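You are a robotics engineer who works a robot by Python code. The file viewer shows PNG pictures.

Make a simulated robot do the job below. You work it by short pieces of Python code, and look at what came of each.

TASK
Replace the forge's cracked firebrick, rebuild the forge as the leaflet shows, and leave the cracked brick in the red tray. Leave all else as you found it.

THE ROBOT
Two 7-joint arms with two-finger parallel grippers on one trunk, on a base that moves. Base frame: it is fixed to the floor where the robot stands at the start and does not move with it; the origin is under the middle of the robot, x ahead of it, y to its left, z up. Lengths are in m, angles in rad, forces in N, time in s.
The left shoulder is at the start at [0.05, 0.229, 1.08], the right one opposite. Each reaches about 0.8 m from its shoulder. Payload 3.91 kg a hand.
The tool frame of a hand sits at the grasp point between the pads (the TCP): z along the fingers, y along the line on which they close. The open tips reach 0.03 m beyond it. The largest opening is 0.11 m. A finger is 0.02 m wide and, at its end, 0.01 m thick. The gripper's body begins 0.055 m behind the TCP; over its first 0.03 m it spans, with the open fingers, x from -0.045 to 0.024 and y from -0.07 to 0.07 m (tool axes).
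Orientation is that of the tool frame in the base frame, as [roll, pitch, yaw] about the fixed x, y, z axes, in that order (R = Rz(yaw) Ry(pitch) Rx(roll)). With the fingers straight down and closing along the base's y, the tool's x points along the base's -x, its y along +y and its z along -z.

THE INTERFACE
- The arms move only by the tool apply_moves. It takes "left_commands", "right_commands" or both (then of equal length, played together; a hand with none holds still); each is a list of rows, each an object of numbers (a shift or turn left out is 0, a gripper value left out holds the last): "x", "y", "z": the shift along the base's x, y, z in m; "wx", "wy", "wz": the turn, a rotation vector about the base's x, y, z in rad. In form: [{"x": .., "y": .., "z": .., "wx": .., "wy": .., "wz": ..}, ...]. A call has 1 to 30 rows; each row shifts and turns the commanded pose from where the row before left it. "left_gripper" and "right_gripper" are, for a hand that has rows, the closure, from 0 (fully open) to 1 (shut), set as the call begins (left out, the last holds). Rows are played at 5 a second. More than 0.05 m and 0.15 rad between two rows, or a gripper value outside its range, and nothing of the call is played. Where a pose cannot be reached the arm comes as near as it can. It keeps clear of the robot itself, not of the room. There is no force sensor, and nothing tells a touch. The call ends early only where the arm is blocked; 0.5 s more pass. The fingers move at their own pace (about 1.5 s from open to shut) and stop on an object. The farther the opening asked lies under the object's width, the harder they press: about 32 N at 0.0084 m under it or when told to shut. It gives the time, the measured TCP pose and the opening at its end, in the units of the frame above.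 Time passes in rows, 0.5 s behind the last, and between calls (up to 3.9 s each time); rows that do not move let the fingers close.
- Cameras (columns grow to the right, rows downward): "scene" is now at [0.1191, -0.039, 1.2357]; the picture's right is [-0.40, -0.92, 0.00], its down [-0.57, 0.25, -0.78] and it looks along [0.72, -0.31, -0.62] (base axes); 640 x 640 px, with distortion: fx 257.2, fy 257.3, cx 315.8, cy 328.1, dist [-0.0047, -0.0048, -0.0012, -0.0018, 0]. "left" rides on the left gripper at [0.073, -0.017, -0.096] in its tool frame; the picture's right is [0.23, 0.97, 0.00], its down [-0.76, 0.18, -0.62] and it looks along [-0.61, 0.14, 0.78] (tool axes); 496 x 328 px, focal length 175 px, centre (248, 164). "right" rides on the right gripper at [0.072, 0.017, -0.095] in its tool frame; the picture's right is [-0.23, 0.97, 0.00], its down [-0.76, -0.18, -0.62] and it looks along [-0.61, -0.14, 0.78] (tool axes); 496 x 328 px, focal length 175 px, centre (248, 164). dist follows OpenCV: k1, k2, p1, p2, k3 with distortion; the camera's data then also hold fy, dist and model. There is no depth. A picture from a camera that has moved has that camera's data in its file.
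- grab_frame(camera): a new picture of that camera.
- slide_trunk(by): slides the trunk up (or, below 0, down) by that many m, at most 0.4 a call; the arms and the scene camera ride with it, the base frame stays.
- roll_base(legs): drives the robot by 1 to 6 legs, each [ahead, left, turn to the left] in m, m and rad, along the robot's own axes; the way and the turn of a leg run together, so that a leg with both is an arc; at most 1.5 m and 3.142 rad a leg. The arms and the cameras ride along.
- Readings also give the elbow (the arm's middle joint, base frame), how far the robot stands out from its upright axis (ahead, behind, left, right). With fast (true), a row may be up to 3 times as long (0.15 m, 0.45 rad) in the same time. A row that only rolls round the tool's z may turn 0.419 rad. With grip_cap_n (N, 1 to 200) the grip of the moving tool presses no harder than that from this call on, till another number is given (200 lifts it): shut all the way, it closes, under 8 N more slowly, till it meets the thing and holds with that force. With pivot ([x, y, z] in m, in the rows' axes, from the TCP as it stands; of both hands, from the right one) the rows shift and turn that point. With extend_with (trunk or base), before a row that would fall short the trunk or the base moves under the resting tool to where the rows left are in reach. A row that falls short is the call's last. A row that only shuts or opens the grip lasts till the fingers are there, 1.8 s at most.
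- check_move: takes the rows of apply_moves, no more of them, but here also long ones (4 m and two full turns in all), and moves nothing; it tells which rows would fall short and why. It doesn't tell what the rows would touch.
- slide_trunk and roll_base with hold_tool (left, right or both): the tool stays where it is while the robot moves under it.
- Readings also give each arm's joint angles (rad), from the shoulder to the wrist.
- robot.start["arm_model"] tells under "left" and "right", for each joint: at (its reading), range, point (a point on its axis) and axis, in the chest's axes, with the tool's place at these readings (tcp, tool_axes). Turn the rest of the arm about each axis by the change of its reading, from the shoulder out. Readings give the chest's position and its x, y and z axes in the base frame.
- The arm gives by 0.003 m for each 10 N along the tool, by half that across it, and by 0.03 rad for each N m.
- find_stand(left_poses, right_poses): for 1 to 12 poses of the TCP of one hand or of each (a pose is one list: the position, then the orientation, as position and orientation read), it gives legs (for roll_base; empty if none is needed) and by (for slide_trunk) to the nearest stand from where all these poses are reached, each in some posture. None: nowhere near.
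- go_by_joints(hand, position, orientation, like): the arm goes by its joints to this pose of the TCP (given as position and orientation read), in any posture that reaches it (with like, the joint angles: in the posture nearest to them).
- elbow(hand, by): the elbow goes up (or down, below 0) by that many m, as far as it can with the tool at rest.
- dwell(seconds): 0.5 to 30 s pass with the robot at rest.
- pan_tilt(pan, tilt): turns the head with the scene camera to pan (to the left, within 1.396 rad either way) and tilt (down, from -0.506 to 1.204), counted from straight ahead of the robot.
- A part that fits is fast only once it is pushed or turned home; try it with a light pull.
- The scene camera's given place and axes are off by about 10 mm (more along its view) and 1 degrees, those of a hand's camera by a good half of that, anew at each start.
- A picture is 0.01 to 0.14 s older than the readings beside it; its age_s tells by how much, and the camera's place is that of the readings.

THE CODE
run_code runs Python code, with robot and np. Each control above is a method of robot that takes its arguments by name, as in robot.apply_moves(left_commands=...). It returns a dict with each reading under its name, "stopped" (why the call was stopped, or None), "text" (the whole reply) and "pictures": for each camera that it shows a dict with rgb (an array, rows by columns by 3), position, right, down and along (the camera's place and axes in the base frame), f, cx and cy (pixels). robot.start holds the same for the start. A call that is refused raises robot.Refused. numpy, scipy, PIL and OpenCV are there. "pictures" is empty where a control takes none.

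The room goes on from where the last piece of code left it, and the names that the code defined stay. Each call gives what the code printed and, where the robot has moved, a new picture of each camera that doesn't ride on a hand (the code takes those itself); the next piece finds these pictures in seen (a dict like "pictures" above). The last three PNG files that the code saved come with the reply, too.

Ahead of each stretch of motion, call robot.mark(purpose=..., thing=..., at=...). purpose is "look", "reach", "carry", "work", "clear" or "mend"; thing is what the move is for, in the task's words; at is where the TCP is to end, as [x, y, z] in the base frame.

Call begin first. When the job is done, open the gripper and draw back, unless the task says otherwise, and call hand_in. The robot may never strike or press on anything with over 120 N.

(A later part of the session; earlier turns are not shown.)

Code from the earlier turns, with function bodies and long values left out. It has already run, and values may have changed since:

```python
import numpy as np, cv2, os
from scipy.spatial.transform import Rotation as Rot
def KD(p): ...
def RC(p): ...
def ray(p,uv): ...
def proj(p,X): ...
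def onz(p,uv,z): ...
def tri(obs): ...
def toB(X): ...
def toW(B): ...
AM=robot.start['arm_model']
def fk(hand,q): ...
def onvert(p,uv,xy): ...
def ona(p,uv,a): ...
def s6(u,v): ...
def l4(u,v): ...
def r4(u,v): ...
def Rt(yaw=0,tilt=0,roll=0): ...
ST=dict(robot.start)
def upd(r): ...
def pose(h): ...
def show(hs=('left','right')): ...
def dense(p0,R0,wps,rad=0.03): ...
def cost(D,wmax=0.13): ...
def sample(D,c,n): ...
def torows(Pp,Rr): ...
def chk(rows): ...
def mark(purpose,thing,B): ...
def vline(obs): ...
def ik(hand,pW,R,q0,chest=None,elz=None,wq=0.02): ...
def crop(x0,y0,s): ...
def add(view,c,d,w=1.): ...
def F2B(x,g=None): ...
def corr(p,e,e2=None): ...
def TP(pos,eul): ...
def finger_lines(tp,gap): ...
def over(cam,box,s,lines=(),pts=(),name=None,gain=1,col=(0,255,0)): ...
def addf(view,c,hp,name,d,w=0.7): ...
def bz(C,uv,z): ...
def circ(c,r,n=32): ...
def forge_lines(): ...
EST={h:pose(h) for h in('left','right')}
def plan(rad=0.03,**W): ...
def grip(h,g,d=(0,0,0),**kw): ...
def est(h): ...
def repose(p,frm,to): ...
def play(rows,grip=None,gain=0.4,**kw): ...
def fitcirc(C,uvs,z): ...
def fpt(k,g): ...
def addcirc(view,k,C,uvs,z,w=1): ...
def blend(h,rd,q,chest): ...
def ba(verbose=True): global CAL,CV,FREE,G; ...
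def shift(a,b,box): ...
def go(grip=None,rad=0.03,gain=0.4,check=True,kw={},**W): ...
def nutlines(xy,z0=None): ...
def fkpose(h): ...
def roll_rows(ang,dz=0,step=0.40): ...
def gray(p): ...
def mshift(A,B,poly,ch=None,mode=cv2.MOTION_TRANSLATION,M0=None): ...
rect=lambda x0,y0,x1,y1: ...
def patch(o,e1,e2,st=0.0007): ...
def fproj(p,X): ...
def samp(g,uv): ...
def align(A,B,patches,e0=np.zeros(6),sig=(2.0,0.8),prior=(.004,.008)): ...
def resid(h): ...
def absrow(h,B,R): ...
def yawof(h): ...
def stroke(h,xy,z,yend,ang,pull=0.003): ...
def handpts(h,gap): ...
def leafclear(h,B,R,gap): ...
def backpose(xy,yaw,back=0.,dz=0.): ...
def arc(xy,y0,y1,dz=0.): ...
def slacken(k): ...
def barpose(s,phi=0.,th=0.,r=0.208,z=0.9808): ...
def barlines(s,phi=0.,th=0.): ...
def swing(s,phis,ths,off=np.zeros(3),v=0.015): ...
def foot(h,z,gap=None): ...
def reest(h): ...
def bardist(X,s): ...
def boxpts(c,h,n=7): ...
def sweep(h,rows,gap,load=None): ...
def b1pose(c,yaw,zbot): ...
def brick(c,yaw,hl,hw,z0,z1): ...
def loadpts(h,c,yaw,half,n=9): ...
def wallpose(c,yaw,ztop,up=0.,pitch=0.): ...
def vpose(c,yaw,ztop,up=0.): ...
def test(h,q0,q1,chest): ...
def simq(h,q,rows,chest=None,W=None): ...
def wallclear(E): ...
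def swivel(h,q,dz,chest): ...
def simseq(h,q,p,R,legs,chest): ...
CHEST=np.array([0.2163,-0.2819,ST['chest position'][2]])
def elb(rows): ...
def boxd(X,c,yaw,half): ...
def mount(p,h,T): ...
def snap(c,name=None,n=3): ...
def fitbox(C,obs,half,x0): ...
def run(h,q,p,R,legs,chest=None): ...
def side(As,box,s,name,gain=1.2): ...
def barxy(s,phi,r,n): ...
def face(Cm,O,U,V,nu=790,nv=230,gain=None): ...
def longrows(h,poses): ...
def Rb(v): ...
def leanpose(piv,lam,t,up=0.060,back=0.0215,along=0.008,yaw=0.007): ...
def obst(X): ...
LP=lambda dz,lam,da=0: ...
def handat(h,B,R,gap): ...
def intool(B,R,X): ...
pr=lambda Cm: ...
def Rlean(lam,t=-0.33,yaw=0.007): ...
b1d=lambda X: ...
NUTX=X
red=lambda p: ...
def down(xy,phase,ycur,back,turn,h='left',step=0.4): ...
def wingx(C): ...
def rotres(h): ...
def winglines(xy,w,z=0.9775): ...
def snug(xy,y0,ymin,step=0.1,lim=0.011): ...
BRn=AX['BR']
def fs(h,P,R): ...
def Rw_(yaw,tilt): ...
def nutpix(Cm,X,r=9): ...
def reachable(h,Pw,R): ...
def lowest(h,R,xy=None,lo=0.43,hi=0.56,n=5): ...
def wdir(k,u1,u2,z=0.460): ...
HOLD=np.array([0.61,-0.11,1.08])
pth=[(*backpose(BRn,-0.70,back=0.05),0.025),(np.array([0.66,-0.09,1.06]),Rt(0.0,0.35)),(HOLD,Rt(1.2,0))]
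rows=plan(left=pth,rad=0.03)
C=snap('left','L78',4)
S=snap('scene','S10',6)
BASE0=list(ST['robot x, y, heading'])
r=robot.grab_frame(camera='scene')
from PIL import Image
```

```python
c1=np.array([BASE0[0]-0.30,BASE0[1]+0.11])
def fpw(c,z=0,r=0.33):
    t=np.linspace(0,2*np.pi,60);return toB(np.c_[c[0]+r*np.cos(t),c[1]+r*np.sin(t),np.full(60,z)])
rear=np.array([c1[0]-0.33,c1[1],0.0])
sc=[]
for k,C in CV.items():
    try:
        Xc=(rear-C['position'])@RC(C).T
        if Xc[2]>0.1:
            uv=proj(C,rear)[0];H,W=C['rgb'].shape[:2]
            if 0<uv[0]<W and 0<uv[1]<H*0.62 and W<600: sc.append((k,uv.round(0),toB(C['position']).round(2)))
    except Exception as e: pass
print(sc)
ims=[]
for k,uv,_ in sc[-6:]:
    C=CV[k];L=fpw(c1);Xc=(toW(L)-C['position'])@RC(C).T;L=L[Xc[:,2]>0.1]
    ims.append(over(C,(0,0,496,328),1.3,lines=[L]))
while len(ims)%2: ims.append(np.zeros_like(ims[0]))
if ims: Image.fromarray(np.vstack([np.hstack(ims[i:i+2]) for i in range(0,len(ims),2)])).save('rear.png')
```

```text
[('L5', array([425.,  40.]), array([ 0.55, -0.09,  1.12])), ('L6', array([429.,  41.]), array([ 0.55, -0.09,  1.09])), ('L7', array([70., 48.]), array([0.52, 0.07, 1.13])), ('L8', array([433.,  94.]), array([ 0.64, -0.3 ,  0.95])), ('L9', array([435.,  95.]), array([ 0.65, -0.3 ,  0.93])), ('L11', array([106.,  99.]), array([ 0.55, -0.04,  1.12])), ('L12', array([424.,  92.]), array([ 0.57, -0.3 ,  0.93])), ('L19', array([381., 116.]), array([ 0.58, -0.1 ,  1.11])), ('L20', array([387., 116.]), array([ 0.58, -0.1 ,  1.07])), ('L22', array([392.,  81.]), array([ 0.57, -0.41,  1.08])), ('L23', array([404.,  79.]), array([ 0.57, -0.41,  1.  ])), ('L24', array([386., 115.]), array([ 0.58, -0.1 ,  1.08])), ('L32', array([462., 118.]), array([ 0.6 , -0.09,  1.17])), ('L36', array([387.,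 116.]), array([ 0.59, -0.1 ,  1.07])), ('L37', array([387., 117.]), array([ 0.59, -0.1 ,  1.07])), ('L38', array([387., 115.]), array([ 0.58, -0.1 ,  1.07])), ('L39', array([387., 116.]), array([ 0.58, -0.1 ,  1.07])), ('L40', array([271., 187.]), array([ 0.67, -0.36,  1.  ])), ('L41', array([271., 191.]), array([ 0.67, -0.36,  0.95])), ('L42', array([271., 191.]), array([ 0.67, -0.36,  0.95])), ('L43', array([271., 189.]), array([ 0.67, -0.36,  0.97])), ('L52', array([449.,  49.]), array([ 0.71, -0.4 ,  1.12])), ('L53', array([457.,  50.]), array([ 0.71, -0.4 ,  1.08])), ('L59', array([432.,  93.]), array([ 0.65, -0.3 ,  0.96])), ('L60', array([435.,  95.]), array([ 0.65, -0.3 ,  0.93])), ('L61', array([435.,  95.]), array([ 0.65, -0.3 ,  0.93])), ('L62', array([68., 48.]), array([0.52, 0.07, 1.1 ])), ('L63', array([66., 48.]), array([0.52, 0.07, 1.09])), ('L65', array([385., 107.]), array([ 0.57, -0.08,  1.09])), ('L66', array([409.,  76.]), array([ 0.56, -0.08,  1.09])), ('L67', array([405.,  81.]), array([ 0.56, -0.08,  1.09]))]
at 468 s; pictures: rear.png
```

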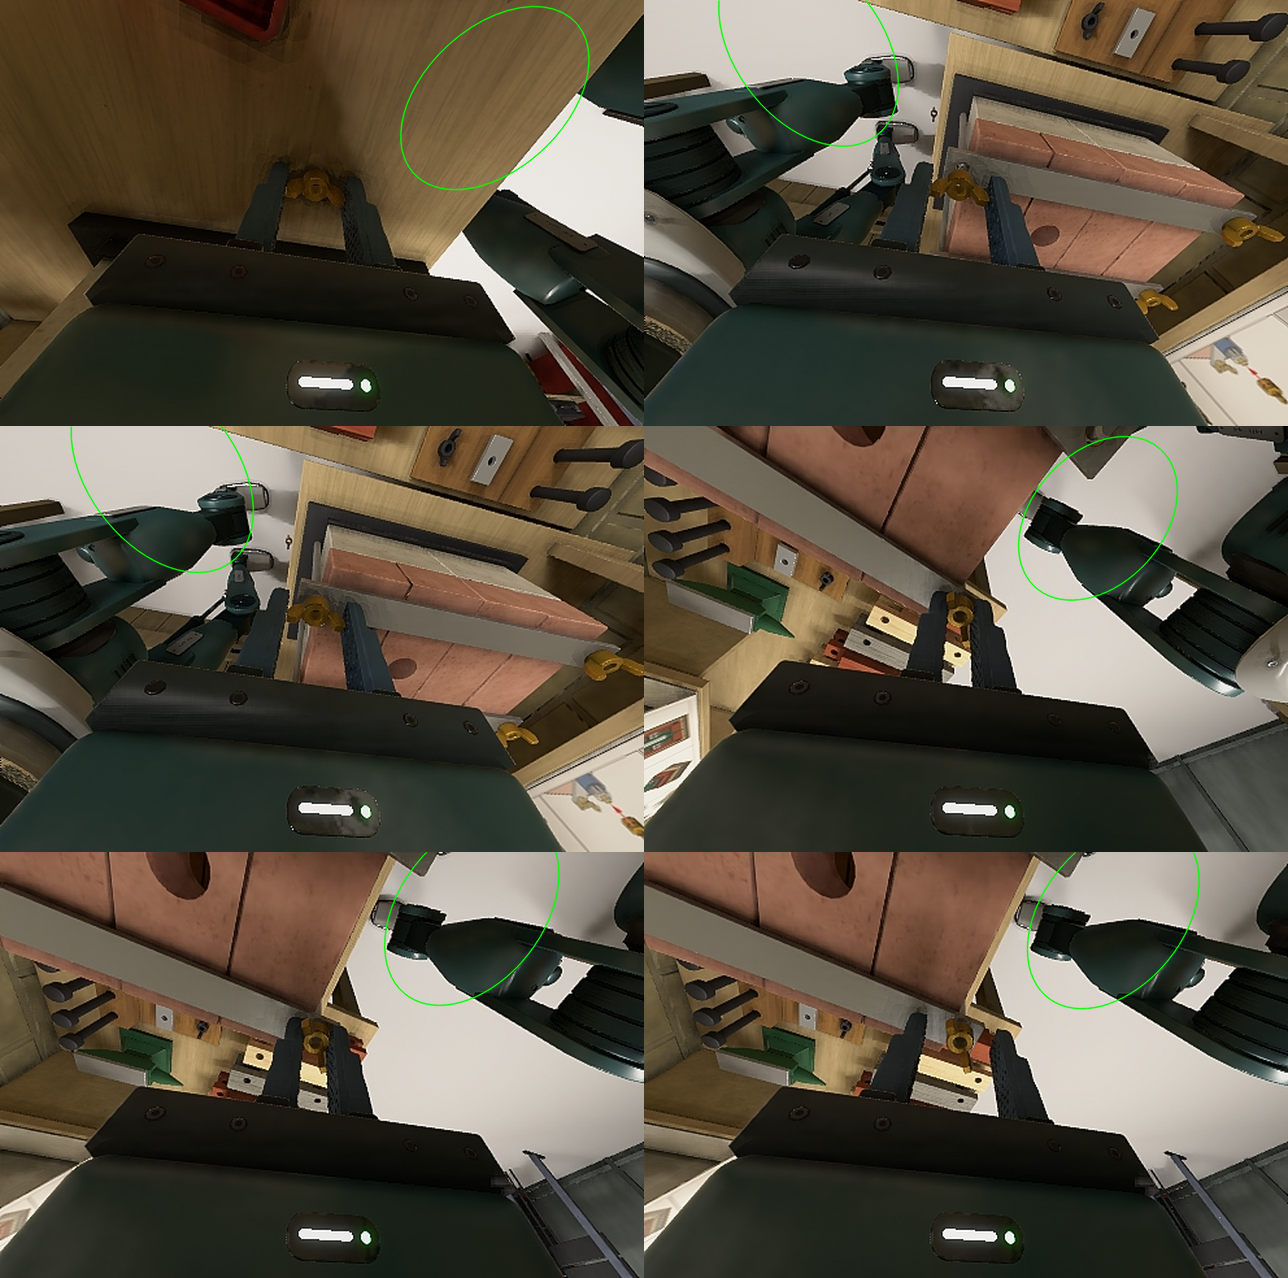

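```python
NUT1=NUTX+[-0.30,0.11,0]
robot.mark(purpose='mend',thing='fallen wing nut',at=[float(NUT1[0]),float(NUT1[1]),0.47])
r=upd(robot.roll_base(legs=[[-0.30,0.11,0.0]]))
print(r['text'])
CHEST=np.array(ST['chest position'],float)
reest('left');reest('right');show()
q=snap('left','N0',n=5)
b=np.array(ST['robot x, y, heading'])
NUT1=np.r_[b[:2]+Rot.from_euler('z',b[2]-BASE0[2]).apply(np.r_[NUTX[:2]-BASE0[:2],0])[:2],NUTX[2]]
print(NUT1,proj(q,NUT1))
over(q,(0,0,496,328),2.5,pts=[toB(NUT1)],name='left.png')
```

```text
clock: 469.9
left_position: [0.2805, -0.1021, 1.0803]
left_orientation: [3.141, -0.002, -2.118]
left_finger_gap: 0.0474
left_joint angles: [1.993, 0.456, -1.983, 2.037, -1.314, 1.218, -0.661]
left_elbow: [0.2266, 0.1796, 1.3694]
right_position: [0.34, -0.5706, 0.9999]
right_orientation: [3.135, 0.898, -2.724]
right_finger_gap: 0.0549
right_joint angles: [-0.11, 0.45, 0.555, 2.002, 1.068, -1.368, -0.616]
right_elbow: [-0.0449, -0.5442, 0.9826]
trunk travel left (down, up): [-0.478, 0.025]
robot x, y, heading: [-0.088, -0.1707, 0.001]
stands out: [0.469, 0.295, 0.415, 0.512]
chest position: [-0.0854, -0.1712, 1.258]
chest axes: [[1.0, -0.0021, 0.0002], [0.0021, 1.0, -0.0002], [-0.0002, 0.0002, 1.0]]
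head pan, tilt: [-0.408, 0.668]
left B [ 0.2938 -0.0526  1.0803] z [-0.001 -0.002 -1.   ] yaw 1.196 gap 0.0474 elbB [0.193 0.216 1.369] q [1.993, 0.456, -1.983, 2.037, -1.314, 1.218, -0.661]
right B [ 0.4326 -0.504   0.9999] z [ 0.646  0.44  -0.623] yaw 0.595 gap 0.0549 elbB [ 0.049 -0.544  0.983] q [-0.11, 0.45, 0.555, 2.002, 1.068, -1.368, -0.616]
t 469.9 stopped None chest [-0.0548 -0.1833  1.258 ]
[ 0.1407 -0.088   0.4454] [[285.5747  42.4201]]
at 470 s; pictures: scene, left.png
```

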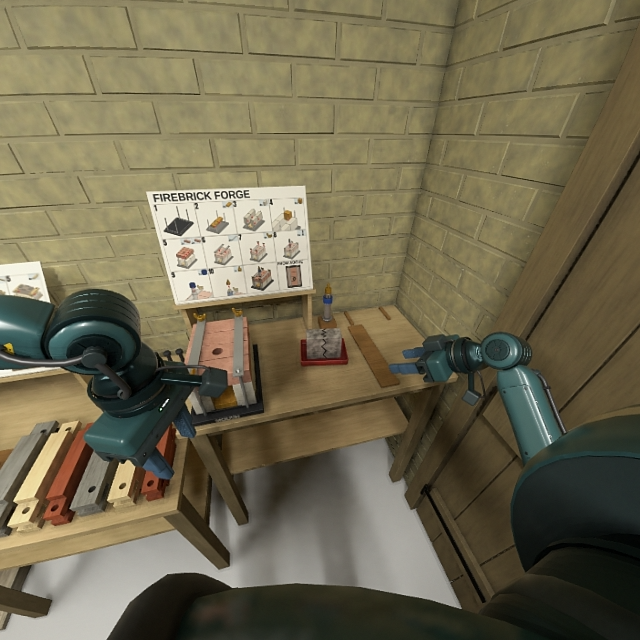

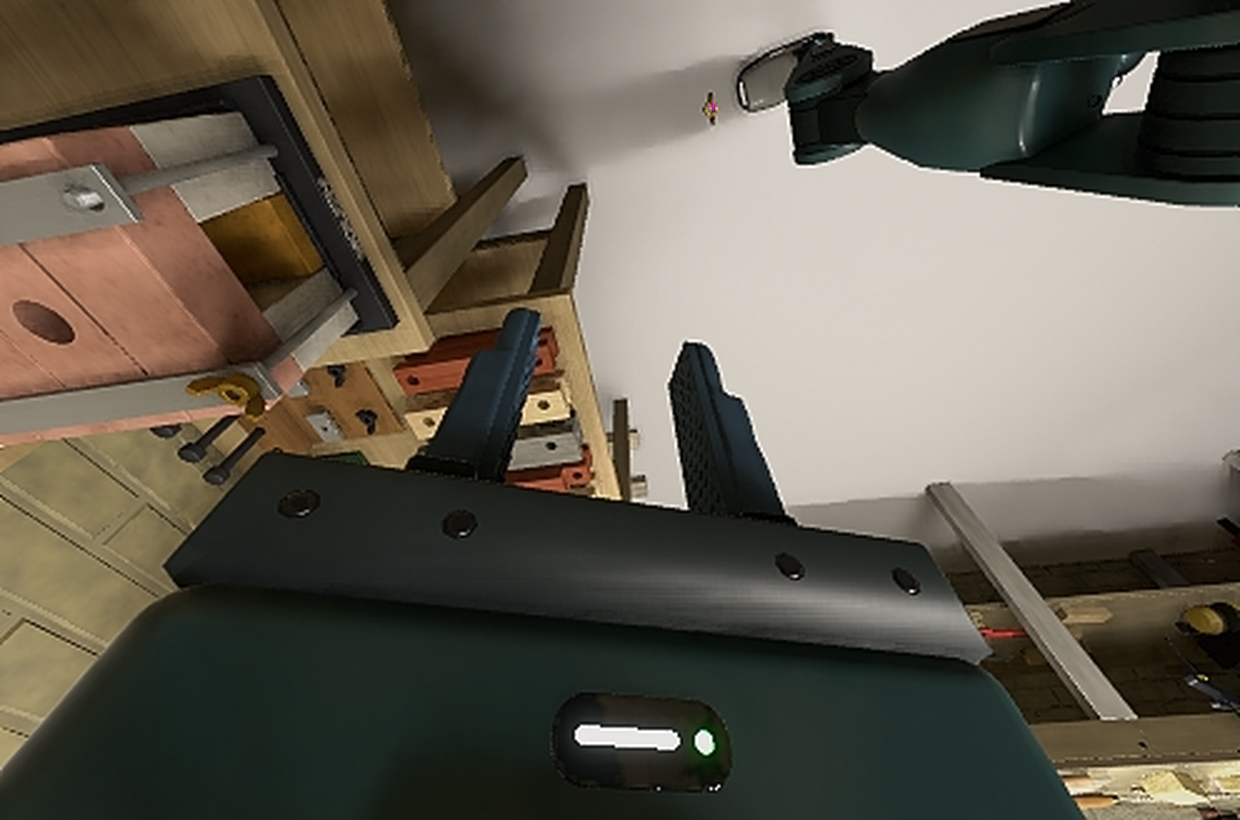

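```python
def nutlocal(C,X,box=14,s=24,name='nut.png',gain=1.3):
    uv=proj(C,X)[0];x0,y0=int(uv[0])-box,int(uv[1])-box
    return over(C,(x0,y0,x0+2*box,y0+2*box),s,pts=[toB(X)],name=name,gain=gain),x0,y0
_,x0,y0=nutlocal(q,NUT1);print(x0,y0)
for dz in(-0.12,-0.17,-0.21):
  for tl in (0.3,0.45,0.6):
    RG=Rw_(3.03,tl);zt=RG.apply([0,0,1])
    G=np.r_[NUT1[:2],0.459]-0.025*zt
    p,R=EST['left'];p=p+[0,0,dz]
    print(dz,tl,G.round(3))
    simseq('left',np.array(ST['left_joint angles']),p,R,[('down',[(toB(G-0.10*zt+[0,0,0.03]),RG),(toB(G),RG)])],CHEST+[0,0,dz])
print(np.array(AM['left']['range']))
```

```text
271 28
-0.12 0.3 [ 0.148 -0.089  0.483]
down     n21 J6 0.68 J2 0.06 J4 2.05 | clear 0.768 at [0.173 0.093 0.92 ] end [0.173 0.093 0.92 ] q [ 0.84  0.06 -2.39  1.02 -1.59  0.68  1.06]
-0.12 0.45 [ 0.152 -0.089  0.482]
down     n21 J6 0.82 J2 -0.00 J4 2.04 | clear 0.748 at [0.166 0.073 0.911] end [0.166 0.073 0.911] q [ 0.8  -0.   -2.37  0.81 -1.27  0.82  0.73]
-0.12 0.6 [ 0.155 -0.09   0.48 ]
down     n21 J6 1.03 J2 -0.12 J4 2.03 | clear 0.708 at [0.145 0.033 0.892] end [0.145 0.033 0.892] q [ 0.69 -0.12 -2.34  0.43 -1.06  1.05  0.44]
-0.17 0.3 [ 0.148 -0.089  0.483]
down     n21 J6 0.68 J2 0.10 J4 2.05 | clear 0.787 at [0.203 0.112 0.911] end [0.203 0.112 0.911] q [ 1.01  0.1  -2.45  1.3  -1.65  0.68  1.26]
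-0.17 0.45 [ 0.152 -0.089  0.482]
down     n21 J6 0.77 J2 0.06 J4 2.04 | clear 0.775 at [0.201 0.1   0.905] end [0.201 0.1   0.905] q [ 0.99  0.06 -2.43  1.14 -1.31  0.77  0.93]
-0.17 0.6 [ 0.155 -0.09   0.48 ]
down     n21 J6 0.95 J2 0.01 J4 2.03 | clear 0.758 at [0.193 0.083 0.89 ] end [0.193 0.083 0.89 ] q [ 0.93  0.01 -2.4   0.93 -1.08  0.95  0.68]
-0.21 0.3 [ 0.148 -0.089  0.483]
down     n21 J6 0.68 J2 0.12 J4 2.06 | clear 0.796 at [0.222 0.121 0.905] end [0.222 0.121 0.905] q [ 1.14  0.12 -2.48  1.48 -1.67  0.68  1.37]
-0.21 0.45 [ 0.152 -0.089  0.482]
down     n21 J6 0.75 J2 0.09 J4 2.04 | clear 0.787 at [0.221 0.112 0.9  ] end [0.221 0.112 0.9  ] q [ 1.12  0.09 -2.47  1.34 -1.32  0.75  1.04]
-0.21 0.6 [ 0.155 -0.09   0.48 ]
down     n21 J6 0.91 J2 0.06 J4 2.03 | clear 0.777 at [0.215 0.102 0.886] end [0.215 0.102 0.886] q [ 1.07  0.06 -2.44  1.16 -1.08  0.91  0.79]
[[-1.1519  2.9671]
 [-0.4014  2.5656]
 [-2.5656  2.5656]
 [ 0.0349  2.5133]
 [-2.8623  2.8623]
 [-2.0071  2.0071]
 [-3.002   3.002 ]]
at 470 s; pictures: nut.png
```

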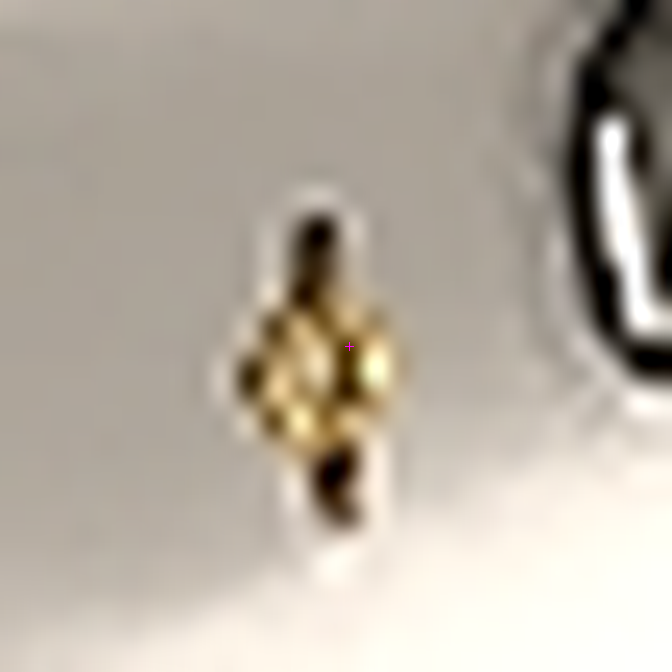

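```python
r=upd(robot.slide_trunk(by=-0.17))
CHEST=np.array(ST['chest position'],float)
reest('left');reest('right');show()
print(r['stopped'],fkpose('left')[0]-pose('left')[0],fkpose('right')[0]-pose('right')[0])
q=snap('left','N1',n=5)
_,x0,y0=nutlocal(q,NUT1,box=16,s=20);print(x0,y0)
for tl in (0.2,0.3,0.45,0.6):
  for zz in (0.459,0.452):
    RG=Rw_(3.03,tl);zt=RG.apply([0,0,1])
    G=np.r_[NUT1[:2],zz]-0.025*zt
    t=robot.check_move(left_commands=longrows('left',[(toB(G-0.10*zt+[0,0,0.03]),RG),(toB(G),RG)]))['text']
    print(tl,zz,t[:300])
```

```text
left B [ 0.2932 -0.0532  0.9106] z [ 0.001 -0.002 -1.   ] yaw 1.196 gap 0.0474 elbB [0.196 0.212 1.199] q [1.995, 0.457, -1.983, 2.039, -1.312, 1.218, -0.661]
right B [ 0.433  -0.5043  0.8312] z [ 0.648  0.442 -0.62 ] yaw 0.596 gap 0.0549 elbB [ 0.042 -0.544  0.815] q [-0.108, 0.45, 0.557, 2.004, 1.068, -1.37, -0.616]
t 472.6 stopped None chest [-0.0552 -0.1838  1.0882]
None [ 0.      0.0006 -0.0006] [ 0.001   0.0012 -0.0012]
280 31
0.2 0.459 left hand would fall short: row 2 (row 2: the arm would meet the robot's body; short by 0.034 m and 0.0 rad; no clear posture reaches the last pose from here; it does with the base -0.071 m ahead and 0.071 to the left; with extend_with the robot looks for a place from which the rows are in reach)
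0.2 0.452 left hand would fall short: row 2 (row 2: the arm would meet the robot's body; short by 0.034 m and 0.0 rad; no clear posture reaches the last pose from here; it does with the base -0.1 m ahead and 0.0 to the left; with extend_with the robot looks for a place from which the rows are in reach)
0.3 0.459 left hand would fall short: row 2 (row 2: the arm would meet the robot's body; short by 0.024 m and 0.0 rad; no clear posture reaches the last pose from here; it does with the base -0.1 m ahead and 0.0 to the left; with extend_with the robot looks for a place from which the rows are in reach)
0.3 0.452 left hand would fall short: row 2 (row 2: the arm would meet the robot's body; short by 0.03 m and 0.0 rad; no clear posture reaches the last pose from here; it does with the base -0.071 m ahead and -0.071 to the left; with extend_with the robot looks for a place from which the rows are in reach)
0.45 0.459 left hand would fall short: row 2 (row 2: the arm would meet the robot's body; short by 0.016 m and 0.0 rad; no clear posture reaches the last pose from here; it does with the base -0.071 m ahead and -0.071 to the left; with extend_with the robot looks for a place from which the rows are in reach)
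0.45 0.452 left hand would fall short: row 2 (row 2: the arm would meet the robot's body; short by 0.016 m and 0.0 rad; no clear posture reaches the last pose from here; it does with the base -0.071 m ahead and -0.071 to the left; with extend_with the robot looks for a place from which the rows are in reach)
0.6 0.459 left hand would fall short: row 2 (row 2: the arm would meet the robot's body; short by 0.012 m and 0.0 rad; no clear posture reaches the last pose from here; it does with the base -0.071 m ahead and 0.071 to the left and the trunk moved by -0.15; with extend_with the robot looks for a place from wh
0.6 0.452 left hand would fall short: row 2 (row 2: the arm would meet the robot's body; short by 0.012 m and 0.0 rad; no clear posture reaches the last pose from here; it does with the base -0.1 m ahead and 0.0 to the left and the trunk moved by -0.15; with extend_with the robot looks for a place from which
at 473 s; pictures: scene, nut.png
```

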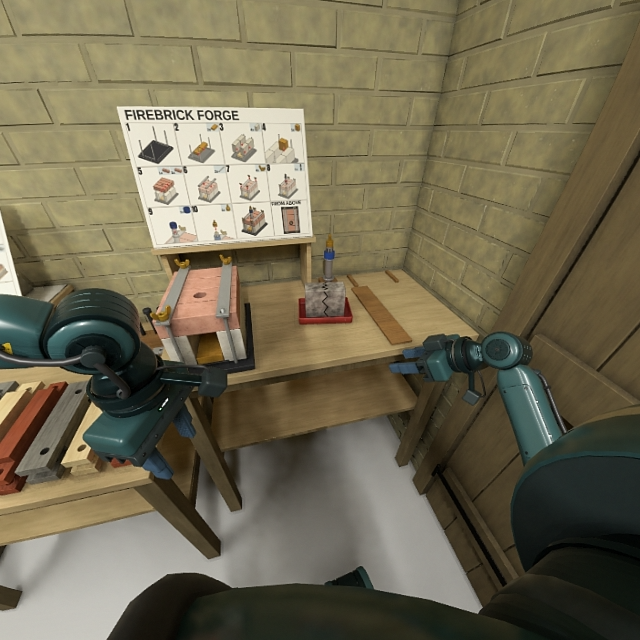

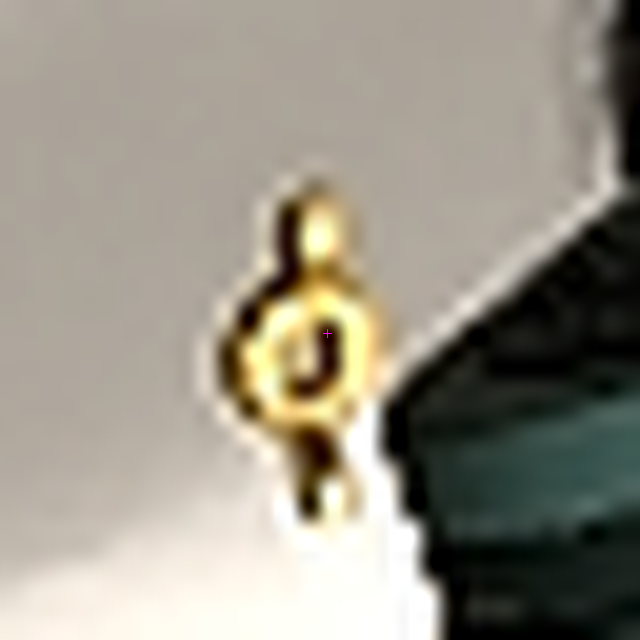

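```python
over(q,(0,0,496,328),2.5,pts=[toB(NUT1)],name='left.png')
import re
def lowest(xy,yaw,tl,lo=0.445,hi=0.50,off=0.025):
    RG=Rw_(yaw,tl);zt=RG.apply([0,0,1])
    G0=np.r_[xy,hi]-off*zt
    poses=[(toB(G0+[0.03,0,0.08]),RG)]+[(toB(np.r_[xy,z]-off*zt),RG) for z in np.arange(hi,lo-1e-6,-0.0025)]
    t=robot.check_move(left_commands=longrows('left',poses))['text']
    m=re.search(r'row (\d+)',t)
    if 'every row' in t: return lo,''
    k=int(m.group(1));return (round(hi-0.0025*(k-3),4) if k>2 else None),re.search(r'\(row \d+: ([^;]*)',t).group(1)
print(ST['stands out'])
for tl in (0.3,0.45,0.6,0.75,0.9):
    print(tl,[lowest(NUT1[:2],yw,tl) for yw in (3.03,)])
```

```text
[0.469, 0.295, 0.415, 0.513]
0.3 [(None, "the arm would meet the robot's body")]
0.45 [(None, "the arm would meet the robot's body")]
0.6 [(None, "the arm would meet the robot's body")]
0.75 [(None, "the arm would meet the robot's body")]
0.9 [(None, "the arm would meet the robot's body")]
at 473 s; pictures: scene, left.png
```

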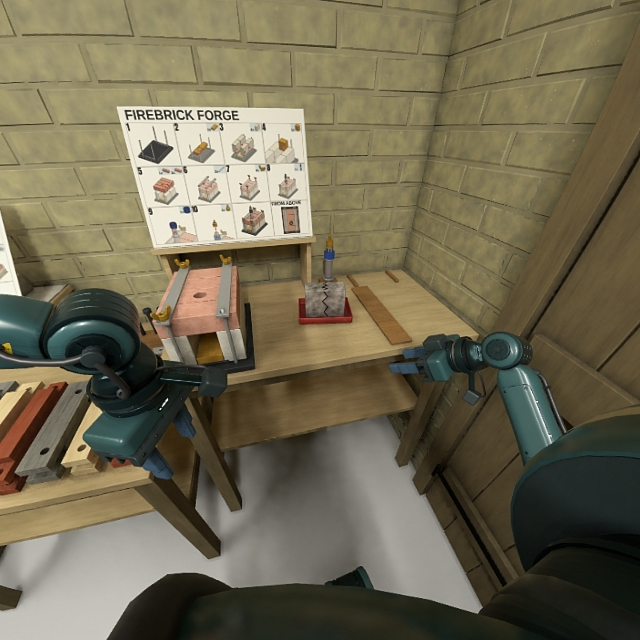

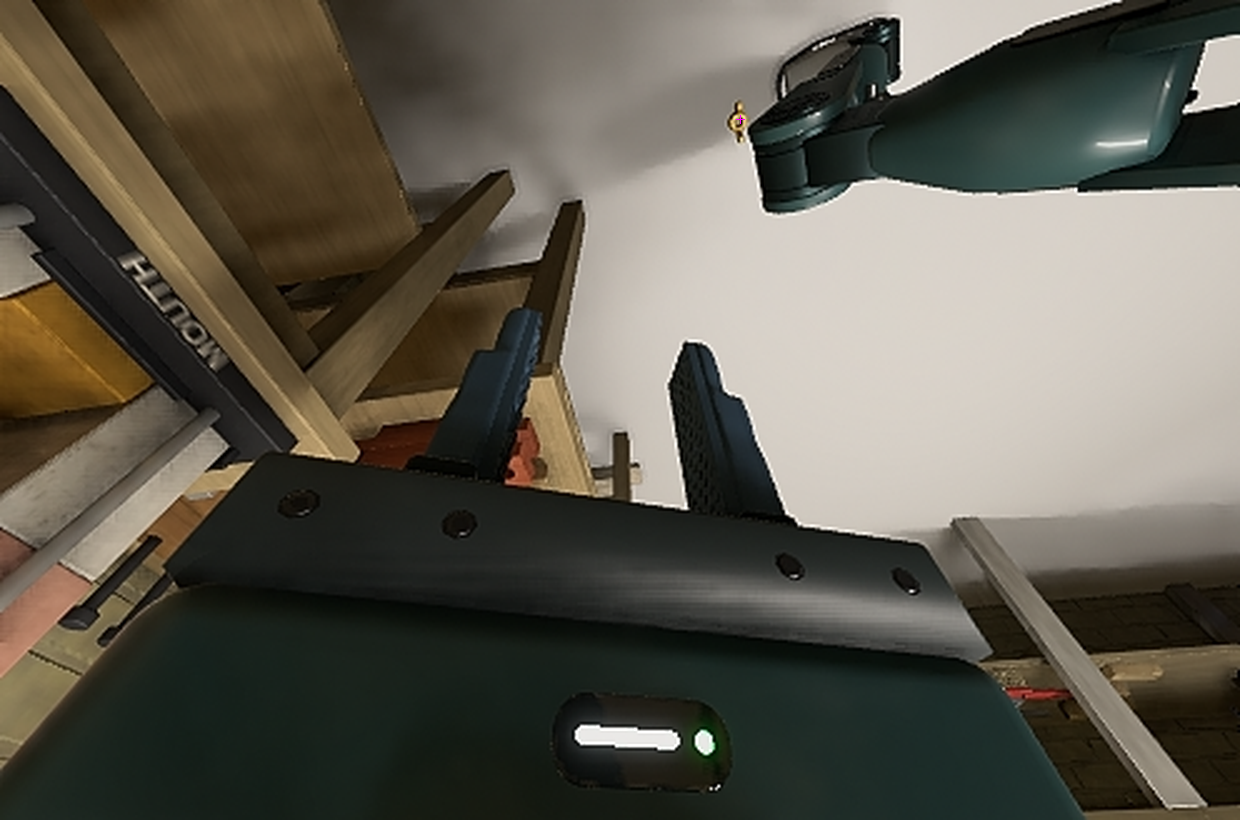

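```python
def lowest(xy,yaw,tl,lo=0.445,hi=0.515,off=0.025,h='left'):
    RG=Rw_(yaw,tl);zt=RG.apply([0,0,1])
    G0=np.r_[xy,hi]-off*zt
    zs=np.arange(hi,lo-1e-6,-0.0025)
    poses=[(toB(G0+[0.08,0,0.12]),RG)]+[(toB(np.r_[xy,z]-off*zt),RG) for z in zs]
    t=robot.check_move(left_commands=longrows('left',poses))['text']
    if 'every row' in t: return lo,''
    m=re.search(r'\(row (\d+): ([^;]*); short by ([\d.]+)',t)
    k=int(m.group(1));return (round(float(zs[k-3]),4) if k>2 else 'row%d'%k),m.group(2)[-12:],m.group(3)
for tl in (0.3,0.45,0.6,0.75,0.9,1.1):
    print(tl,[lowest(NUT1[:2]+[dx,0],3.03,tl) for dx in (0,0.01,0.02,0.04)])
```

```text
0.3 [('row2', "robot's body", '0.009'), (0.4775, "robot's body", '0.006'), (0.455, "robot's body", '0.005'), (0.455, "robot's body", '0.005')]
0.45 [('row2', "robot's body", '0.009'), (0.4575, "robot's body", '0.003'), (0.4575, "robot's body", '0.003'), (0.4575, "robot's body", '0.003')]
0.6 [('row2', "robot's body", '0.009'), (0.4575, "robot's body", '0.004'), (0.4575, "robot's body", '0.004'), (0.4575, "robot's body", '0.004')]
0.75 [('row2', "robot's body", '0.009'), (0.4575, "robot's body", '0.005'), (0.4575, "robot's body", '0.005'), (0.465, 'he shoulder)', '0.004')]
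0.9 [('row2', "robot's body", '0.009'), (0.4825, 'is stretched', '0.005'), (0.49, 'is stretched', '0.004'), (0.5075, 'is stretched', '0.003')]
1.1 [('row2', 'is stretched', '0.044'), ('row2', 'he shoulder)', '0.073'), ('row2', 'is stretched', '0.121'), ('row1', 'he shoulder)', '0.017')]
at 473 s; pictures: scene
```

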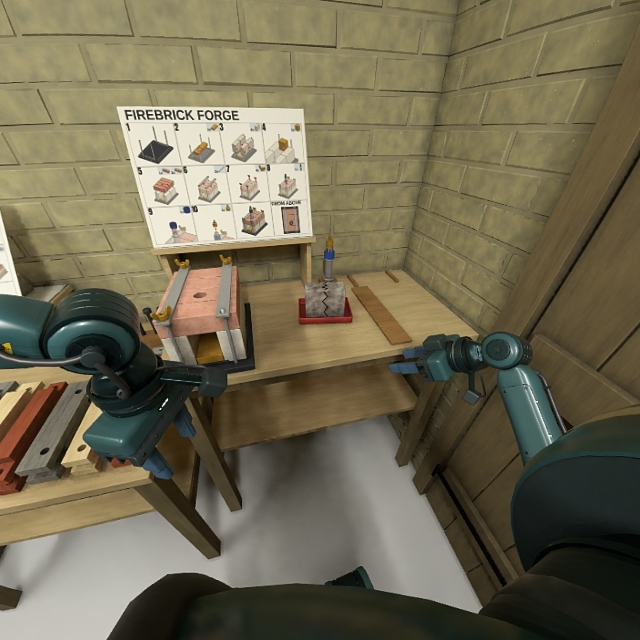

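```python
def nearest(z,yaw,tl,y,x0=0.185,off=0.025):
    RG=Rw_(yaw,tl);zt=RG.apply([0,0,1])
    xs=x0-0.002*np.arange(28)
    poses=[(toB(np.array([x0+0.02,y,z+0.12])-off*zt),RG)]+[(toB(np.array([x,y,z])-off*zt),RG) for x in xs]
    t=robot.check_move(left_commands=longrows('left',poses))['text']
    if 'every row' in t: return round(xs[-1],4),'all'
    m=re.search(r'\(row (\d+): ([^;]*); short by ([\d.]+)',t)
    k=int(m.group(1));return (round(float(xs[k-3]),4) if k>2 else 'row%d'%k),m.group(2)[-5:]
for tl in (0.3,0.45,0.6,0.7):
    print(tl,[nearest(z,3.03,tl,NUT1[1]) for z in (0.459,0.48,0.52,0.56)])
u0=crop(271,28,24);u1=crop(280,31,20)
X,res=tri([(CV['N0'],np.array(u0(320,372))),(CV['N1'],np.array(u1(305,355)))]);print(X,res)
for z in (0.445,0.45,0.455): print(z,onz(CV['N0'],u0(320,372),z),onz(CV['N1'],u1(305,355),z))
print(onz(CV['N1'],u1(312,190),0.46),onz(CV['N1'],u1(325,522),0.46))
```

```text
0.3 [(0.151, ' body'), (0.149, ' body'), (0.145, ' body'), (0.145, ' body')]
0.45 [(0.145, ' body'), (0.145, ' body'), (0.145, ' body'), (0.145, ' body')]
0.6 [(0.175, ' body'), (0.145, ' body'), (0.145, ' body'), (0.145, ' body')]
0.7 [(0.181, ' body'), (0.145, ' body'), (0.145, ' body'), (0.145, ' body')]
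[ 0.1475 -0.0888  0.4621] [array([ 0.1, -0.2]), array([-0.1,  0.2])]
0.445 [ 0.1454 -0.0863  0.445 ] [ 0.1439 -0.0865  0.445 ]
0.45 [ 0.1461 -0.0869  0.45  ] [ 0.1449 -0.0873  0.45  ]
0.455 [ 0.1468 -0.0875  0.455 ] [ 0.1458 -0.0881  0.455 ]
[ 0.1432 -0.1064  0.46  ] [ 0.1472 -0.069   0.46  ]
at 473 s; pictures: scene
```

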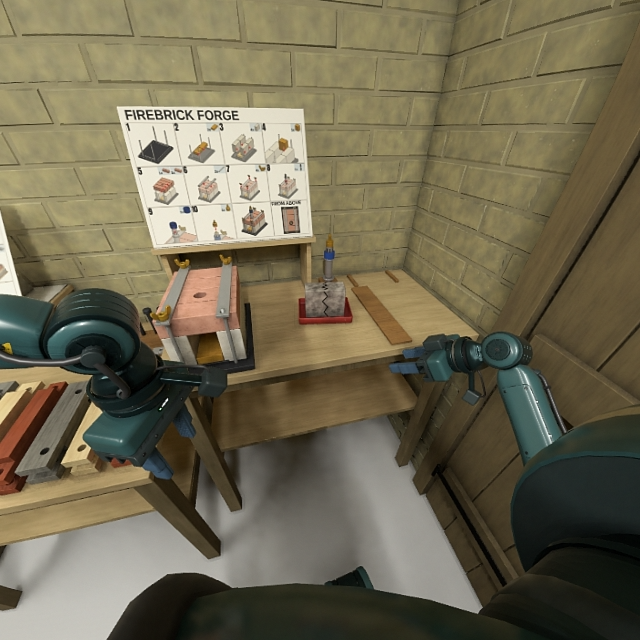

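```python
NUT1=np.array([0.1452,-0.0875,0.445])
RG=Rw_(3.035,0.45);zt=RG.apply([0,0,1])
def GP(x,y,z): return np.array([x,y,z])-0.025*zt
H=GP(0.146,-0.0875,0.459)-0.04*zt
robot.mark(purpose='mend',thing='fallen wing nut',at=[float(v) for v in GP(0.146,-0.0875,0.459)])
W=[(toB([0.235,-0.095,0.66]),Rw_(2.75,0.35),0.045),(toB(H),RG,0.035)]
rows=plan(left=W,rad=0.05)
X=sweep('left',rows['left'],0.05);print('max a',X[:,0].max(),'max a near left table',X[(X[:,1]>0.05)&(X[:,2]<0.85)][:,0].max() if ((X[:,1]>0.05)&(X[:,2]<0.85)).any() else None)
r=go(left=W,rad=0.05,grip=dict(left=0.05))
show(('left',))
q=snap('left','N2',n=5)
over(q,(0,0,496,328),2.5,pts=[toB(NUT1)],name='left.png')
_,x0,y0=nutlocal(q,NUT1,box=45,s=10);print(x0,y0)
```

```text
max a 0.3918051337438599 max a near left table None
left n 20  |J6| max 1.21 end [0.216 0.115 0.932] q [ 1.09  0.1  -2.4   1.24 -1.31  0.82  0.96]
  left read-est mm [ 2.   0.8 -0.6] mrad [-3.  3. -0.] | fk-est [ 2.5  0.9 -1. ] [-2.  3.  3.] gap 0.0507
left B [ 0.189  -0.0586  0.5169] z [-0.437 -0.031 -0.899] yaw -3.076 gap 0.0507 elbB [0.2   0.129 0.912] q [1.004, 0.178, -2.222, 1.23, -1.471, 0.939, 0.969]
t 477.6 stopped None chest [-0.0552 -0.1838  1.0884]
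200 69
at 478 s; pictures: scene, left.png, nut.png
```

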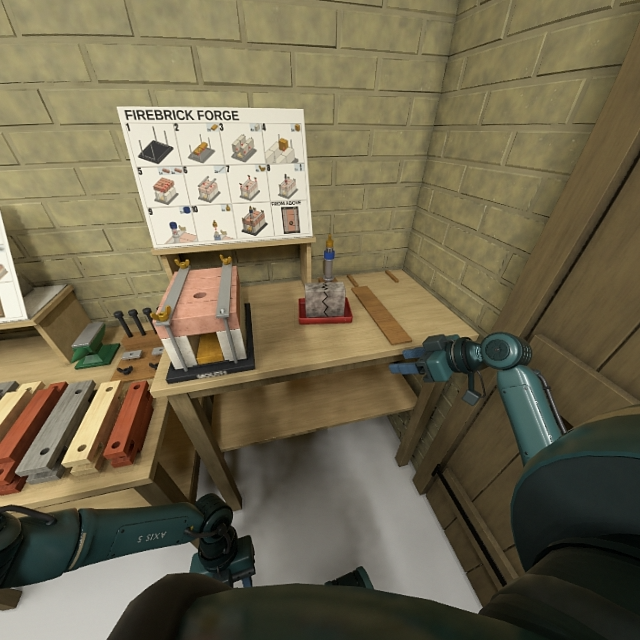

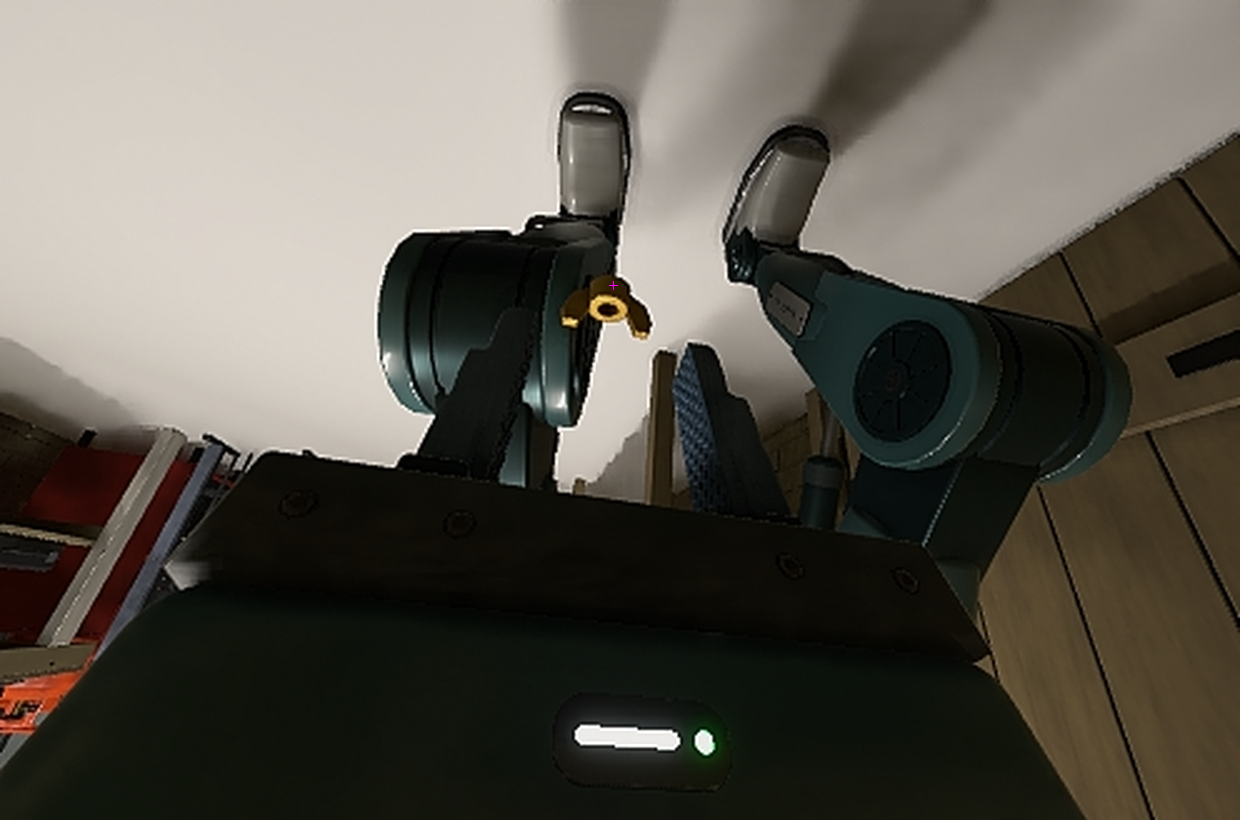

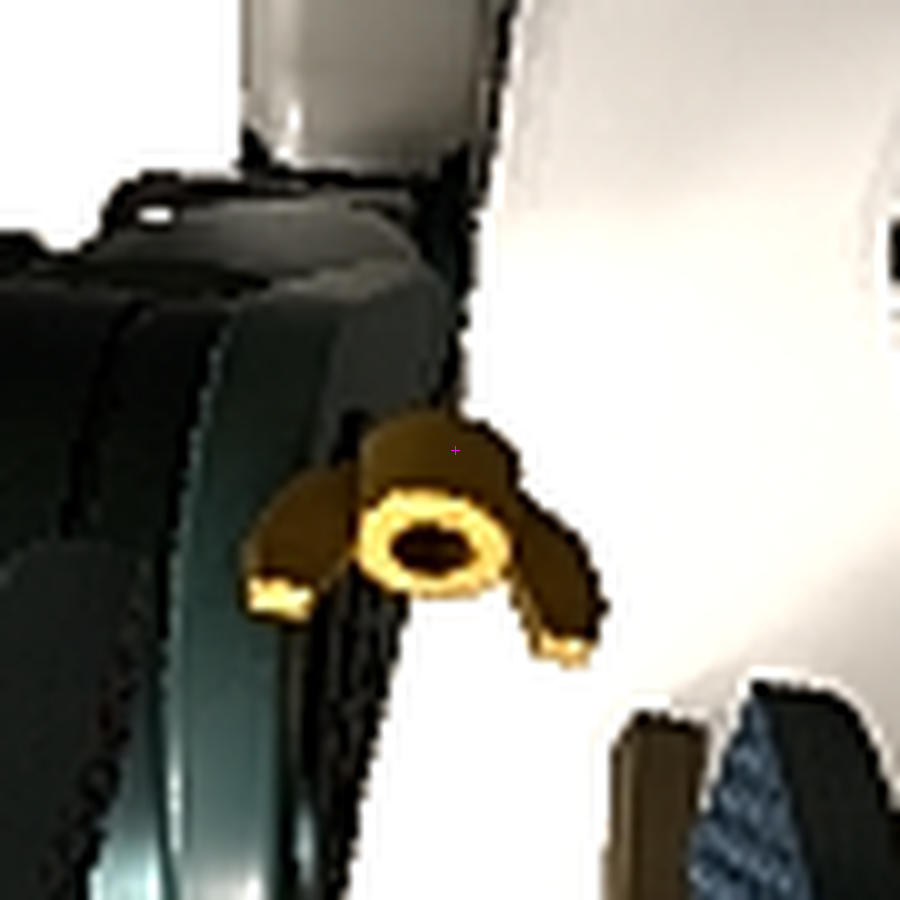

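```python
u2=crop(200,69,10)
X,res=tri([(CV['N0'],np.array(u0(322,368))),(CV['N1'],np.array(u1(312,350))),(CV['N2'],np.array(u2(433,545)))]);print('hub top',X,res)
for z in (0.458,0.462,0.466,0.47):
    A=onz(CV['N2'],u2(280,597),z);B_=onz(CV['N2'],u2(562,650),z);print(z,A.round(4),B_.round(4),np.linalg.norm(A-B_).round(4),((A+B_)/2).round(4),np.arctan2(*(A-B_)[[1,0]]).round(3))
for z in (0.448,0.452,0.456,0.46):
    A=onz(CV['N2'],u2(357,532),z);B_=onz(CV['N2'],u2(511,560),z);print(z,((A+B_)/2).round(4),np.linalg.norm(A-B_).round(4))
for tl in (0.35,0.4,0.45,0.5):
    print(tl,[nearest(z,3.035,tl,NUT1[1],x0=0.165) for z in (0.455,0.457,0.459,0.462)])
```

```text
hub top [ 0.1461 -0.0879  0.4582] [array([0.3, 0. ]), array([-0.2,  0.5]), array([ 1.4, -0.1])]
0.458 [ 0.1333 -0.0708  0.458 ] [ 0.1307 -0.102   0.458 ] 0.0313 [ 0.132  -0.0864  0.458 ] 1.488
0.462 [ 0.1387 -0.0713  0.462 ] [ 0.1362 -0.1015  0.462 ] 0.0302 [ 0.1375 -0.0864  0.462 ] 1.488
0.466 [ 0.1441 -0.0719  0.466 ] [ 0.1417 -0.101   0.466 ] 0.0291 [ 0.1429 -0.0864  0.466 ] 1.488
0.47 [ 0.1495 -0.0725  0.47  ] [ 0.1472 -0.1004  0.47  ] 0.028 [ 0.1483 -0.0865  0.47  ] 1.488
0.448 [ 0.133  -0.0866  0.448 ] 0.0174
0.452 [ 0.1379 -0.0866  0.452 ] 0.0168
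0.456 [ 0.1429 -0.0866  0.456 ] 0.0163
0.46 [ 0.1479 -0.0866  0.46  ] 0.0157
0.35 [('row2', ' body'), (0.161, ' body'), (0.145, ' body'), (0.145, ' body')]
0.4 [('row2', ' body'), (0.163, ' body'), (0.145, ' body'), (0.145, ' body')]
0.45 [('row2', ' body'), (0.163, ' body'), (0.145, ' body'), (0.145, ' body')]
0.5 [('row2', ' body'), (0.163, ' body'), (0.145, ' body'), (0.145, ' body')]
at 478 s; pictures: scene
```

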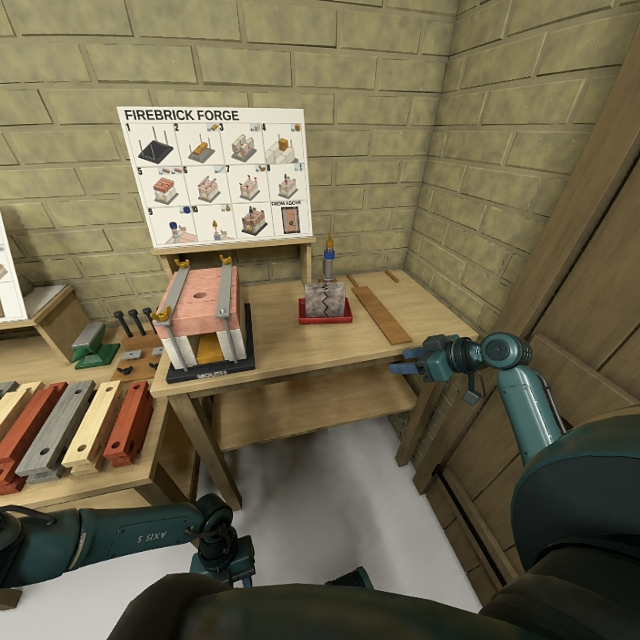

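```python
RG=Rw_(3.055,0.45);zt=RG.apply([0,0,1])
Gp=GP(0.1465,-0.0866,0.4597)
r=go(left=[(toB(Gp),RG,0.012)],gain=0.3)
show(('left',));print(EST['left'][0]+0.025*zt,resid('left'),rotres('left'))
q=snap('left','N3',n=5)
_,x0,y0=nutlocal(q,np.array([0.146,-0.0866,0.458]),box=56,s=8,gain=1.8);print(x0,y0)
```

```text
left n 5  |J6| max 0.93 end [0.182 0.121 0.889] q [ 0.91  0.15 -2.23  1.12 -1.48  0.89  0.94]
  left read-est mm [ 0.5 -2.6 -0. ] mrad [-4.  6.  0.] | fk-est [ 0.7 -1.5 -0.4] [-5.  5.  1.] gap 0.0507
left B [ 0.1705 -0.0619  0.4822] z [-0.439 -0.041 -0.898] yaw -3.056 gap 0.0507 elbB [0.174 0.128 0.885] q [0.881, 0.166, -2.173, 1.121, -1.534, 0.925, 0.942]
t 479.0 stopped None chest [-0.0552 -0.1838  1.0877]
[ 0.1466 -0.0872  0.4596] [ 0.0004 -0.0014 -0.0002] 0.0004
187 87
at 479 s; pictures: scene, nut.png
```

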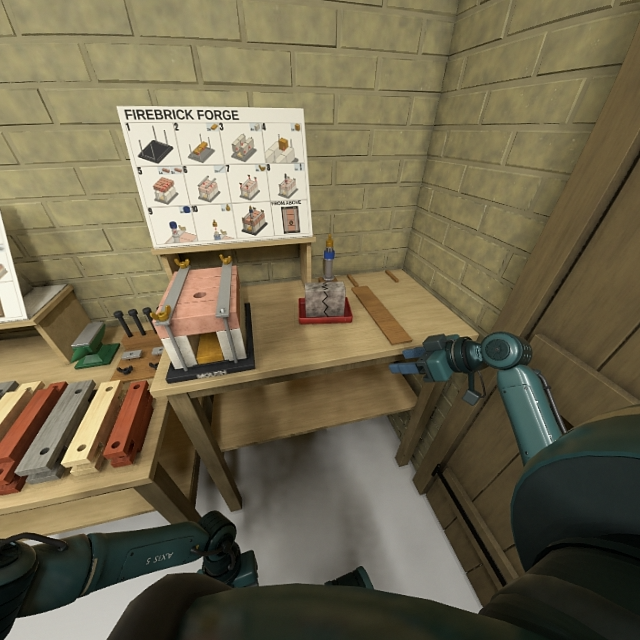

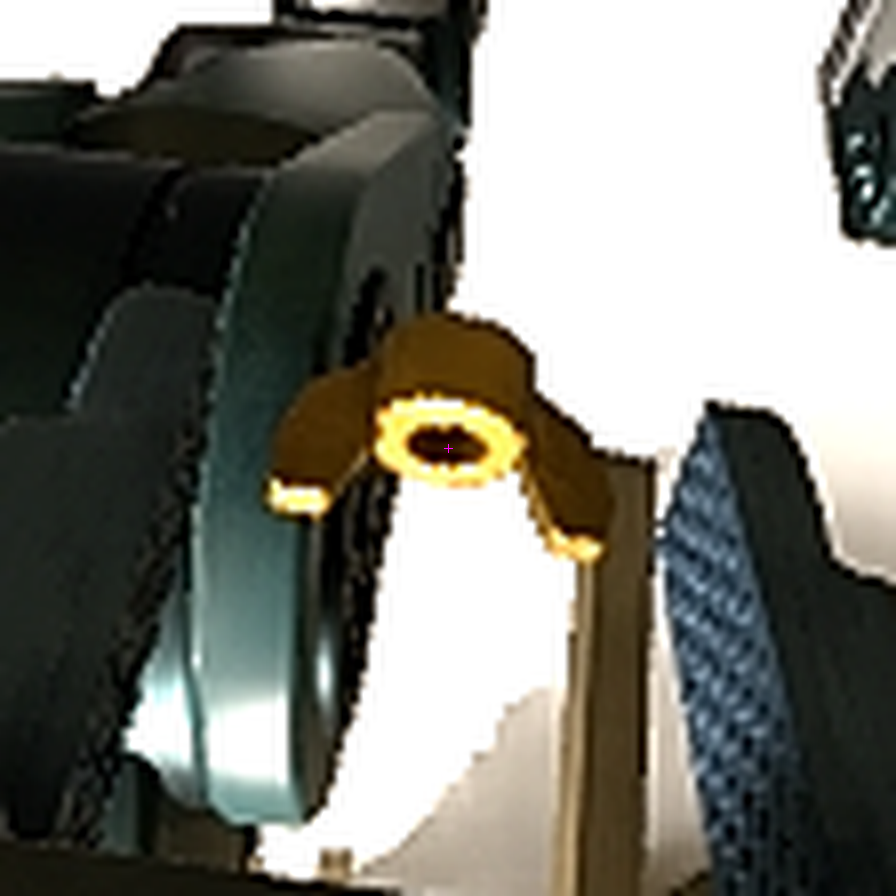

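```python
u3=crop(187,87,8)
X,res=tri([(CV['N2'],np.array(u2(433,545))),(CV['N3'],np.array(u3(446,443)))]);print(X,res)
A=onz(CV['N3'],u3(373,430),0.458);B_=onz(CV['N3'],u3(527,453),0.458);print(np.linalg.norm(A-B_))
Xt=EST['left'][1].inv().apply(np.array([0.146,-0.0866,0.461])-EST['left'][0]);print('wing contact in tool frame',Xt)
assert abs(X[2]-0.458)<0.006
r=grip('left',0,gain=0)
print(ST['left_finger_gap'],resid('left'),rotres('left'))
q=snap('left','N4',n=5)
side([CV['N3'],q],(187,87,299,199),5,'nut.png',gain=1.8)
```

```text
[ 0.14   -0.0864  0.4535] [array([-0.,  0.]), array([ 0., -0.])]
0.016255263316435856
wing contact in tool frame [-0.0011 -0.0006  0.024 ]
  left read-est mm [ 0.3 -1.9  0.1] mrad [-2.  4. -0.] | fk-est [ 0.2  0.9 -0.9] [-0.  3. -0.] gap 0.0363
0.0363 [ 0.0003 -0.0002 -0.0005] -0.0002
at 480 s; pictures: scene, nut.png
```

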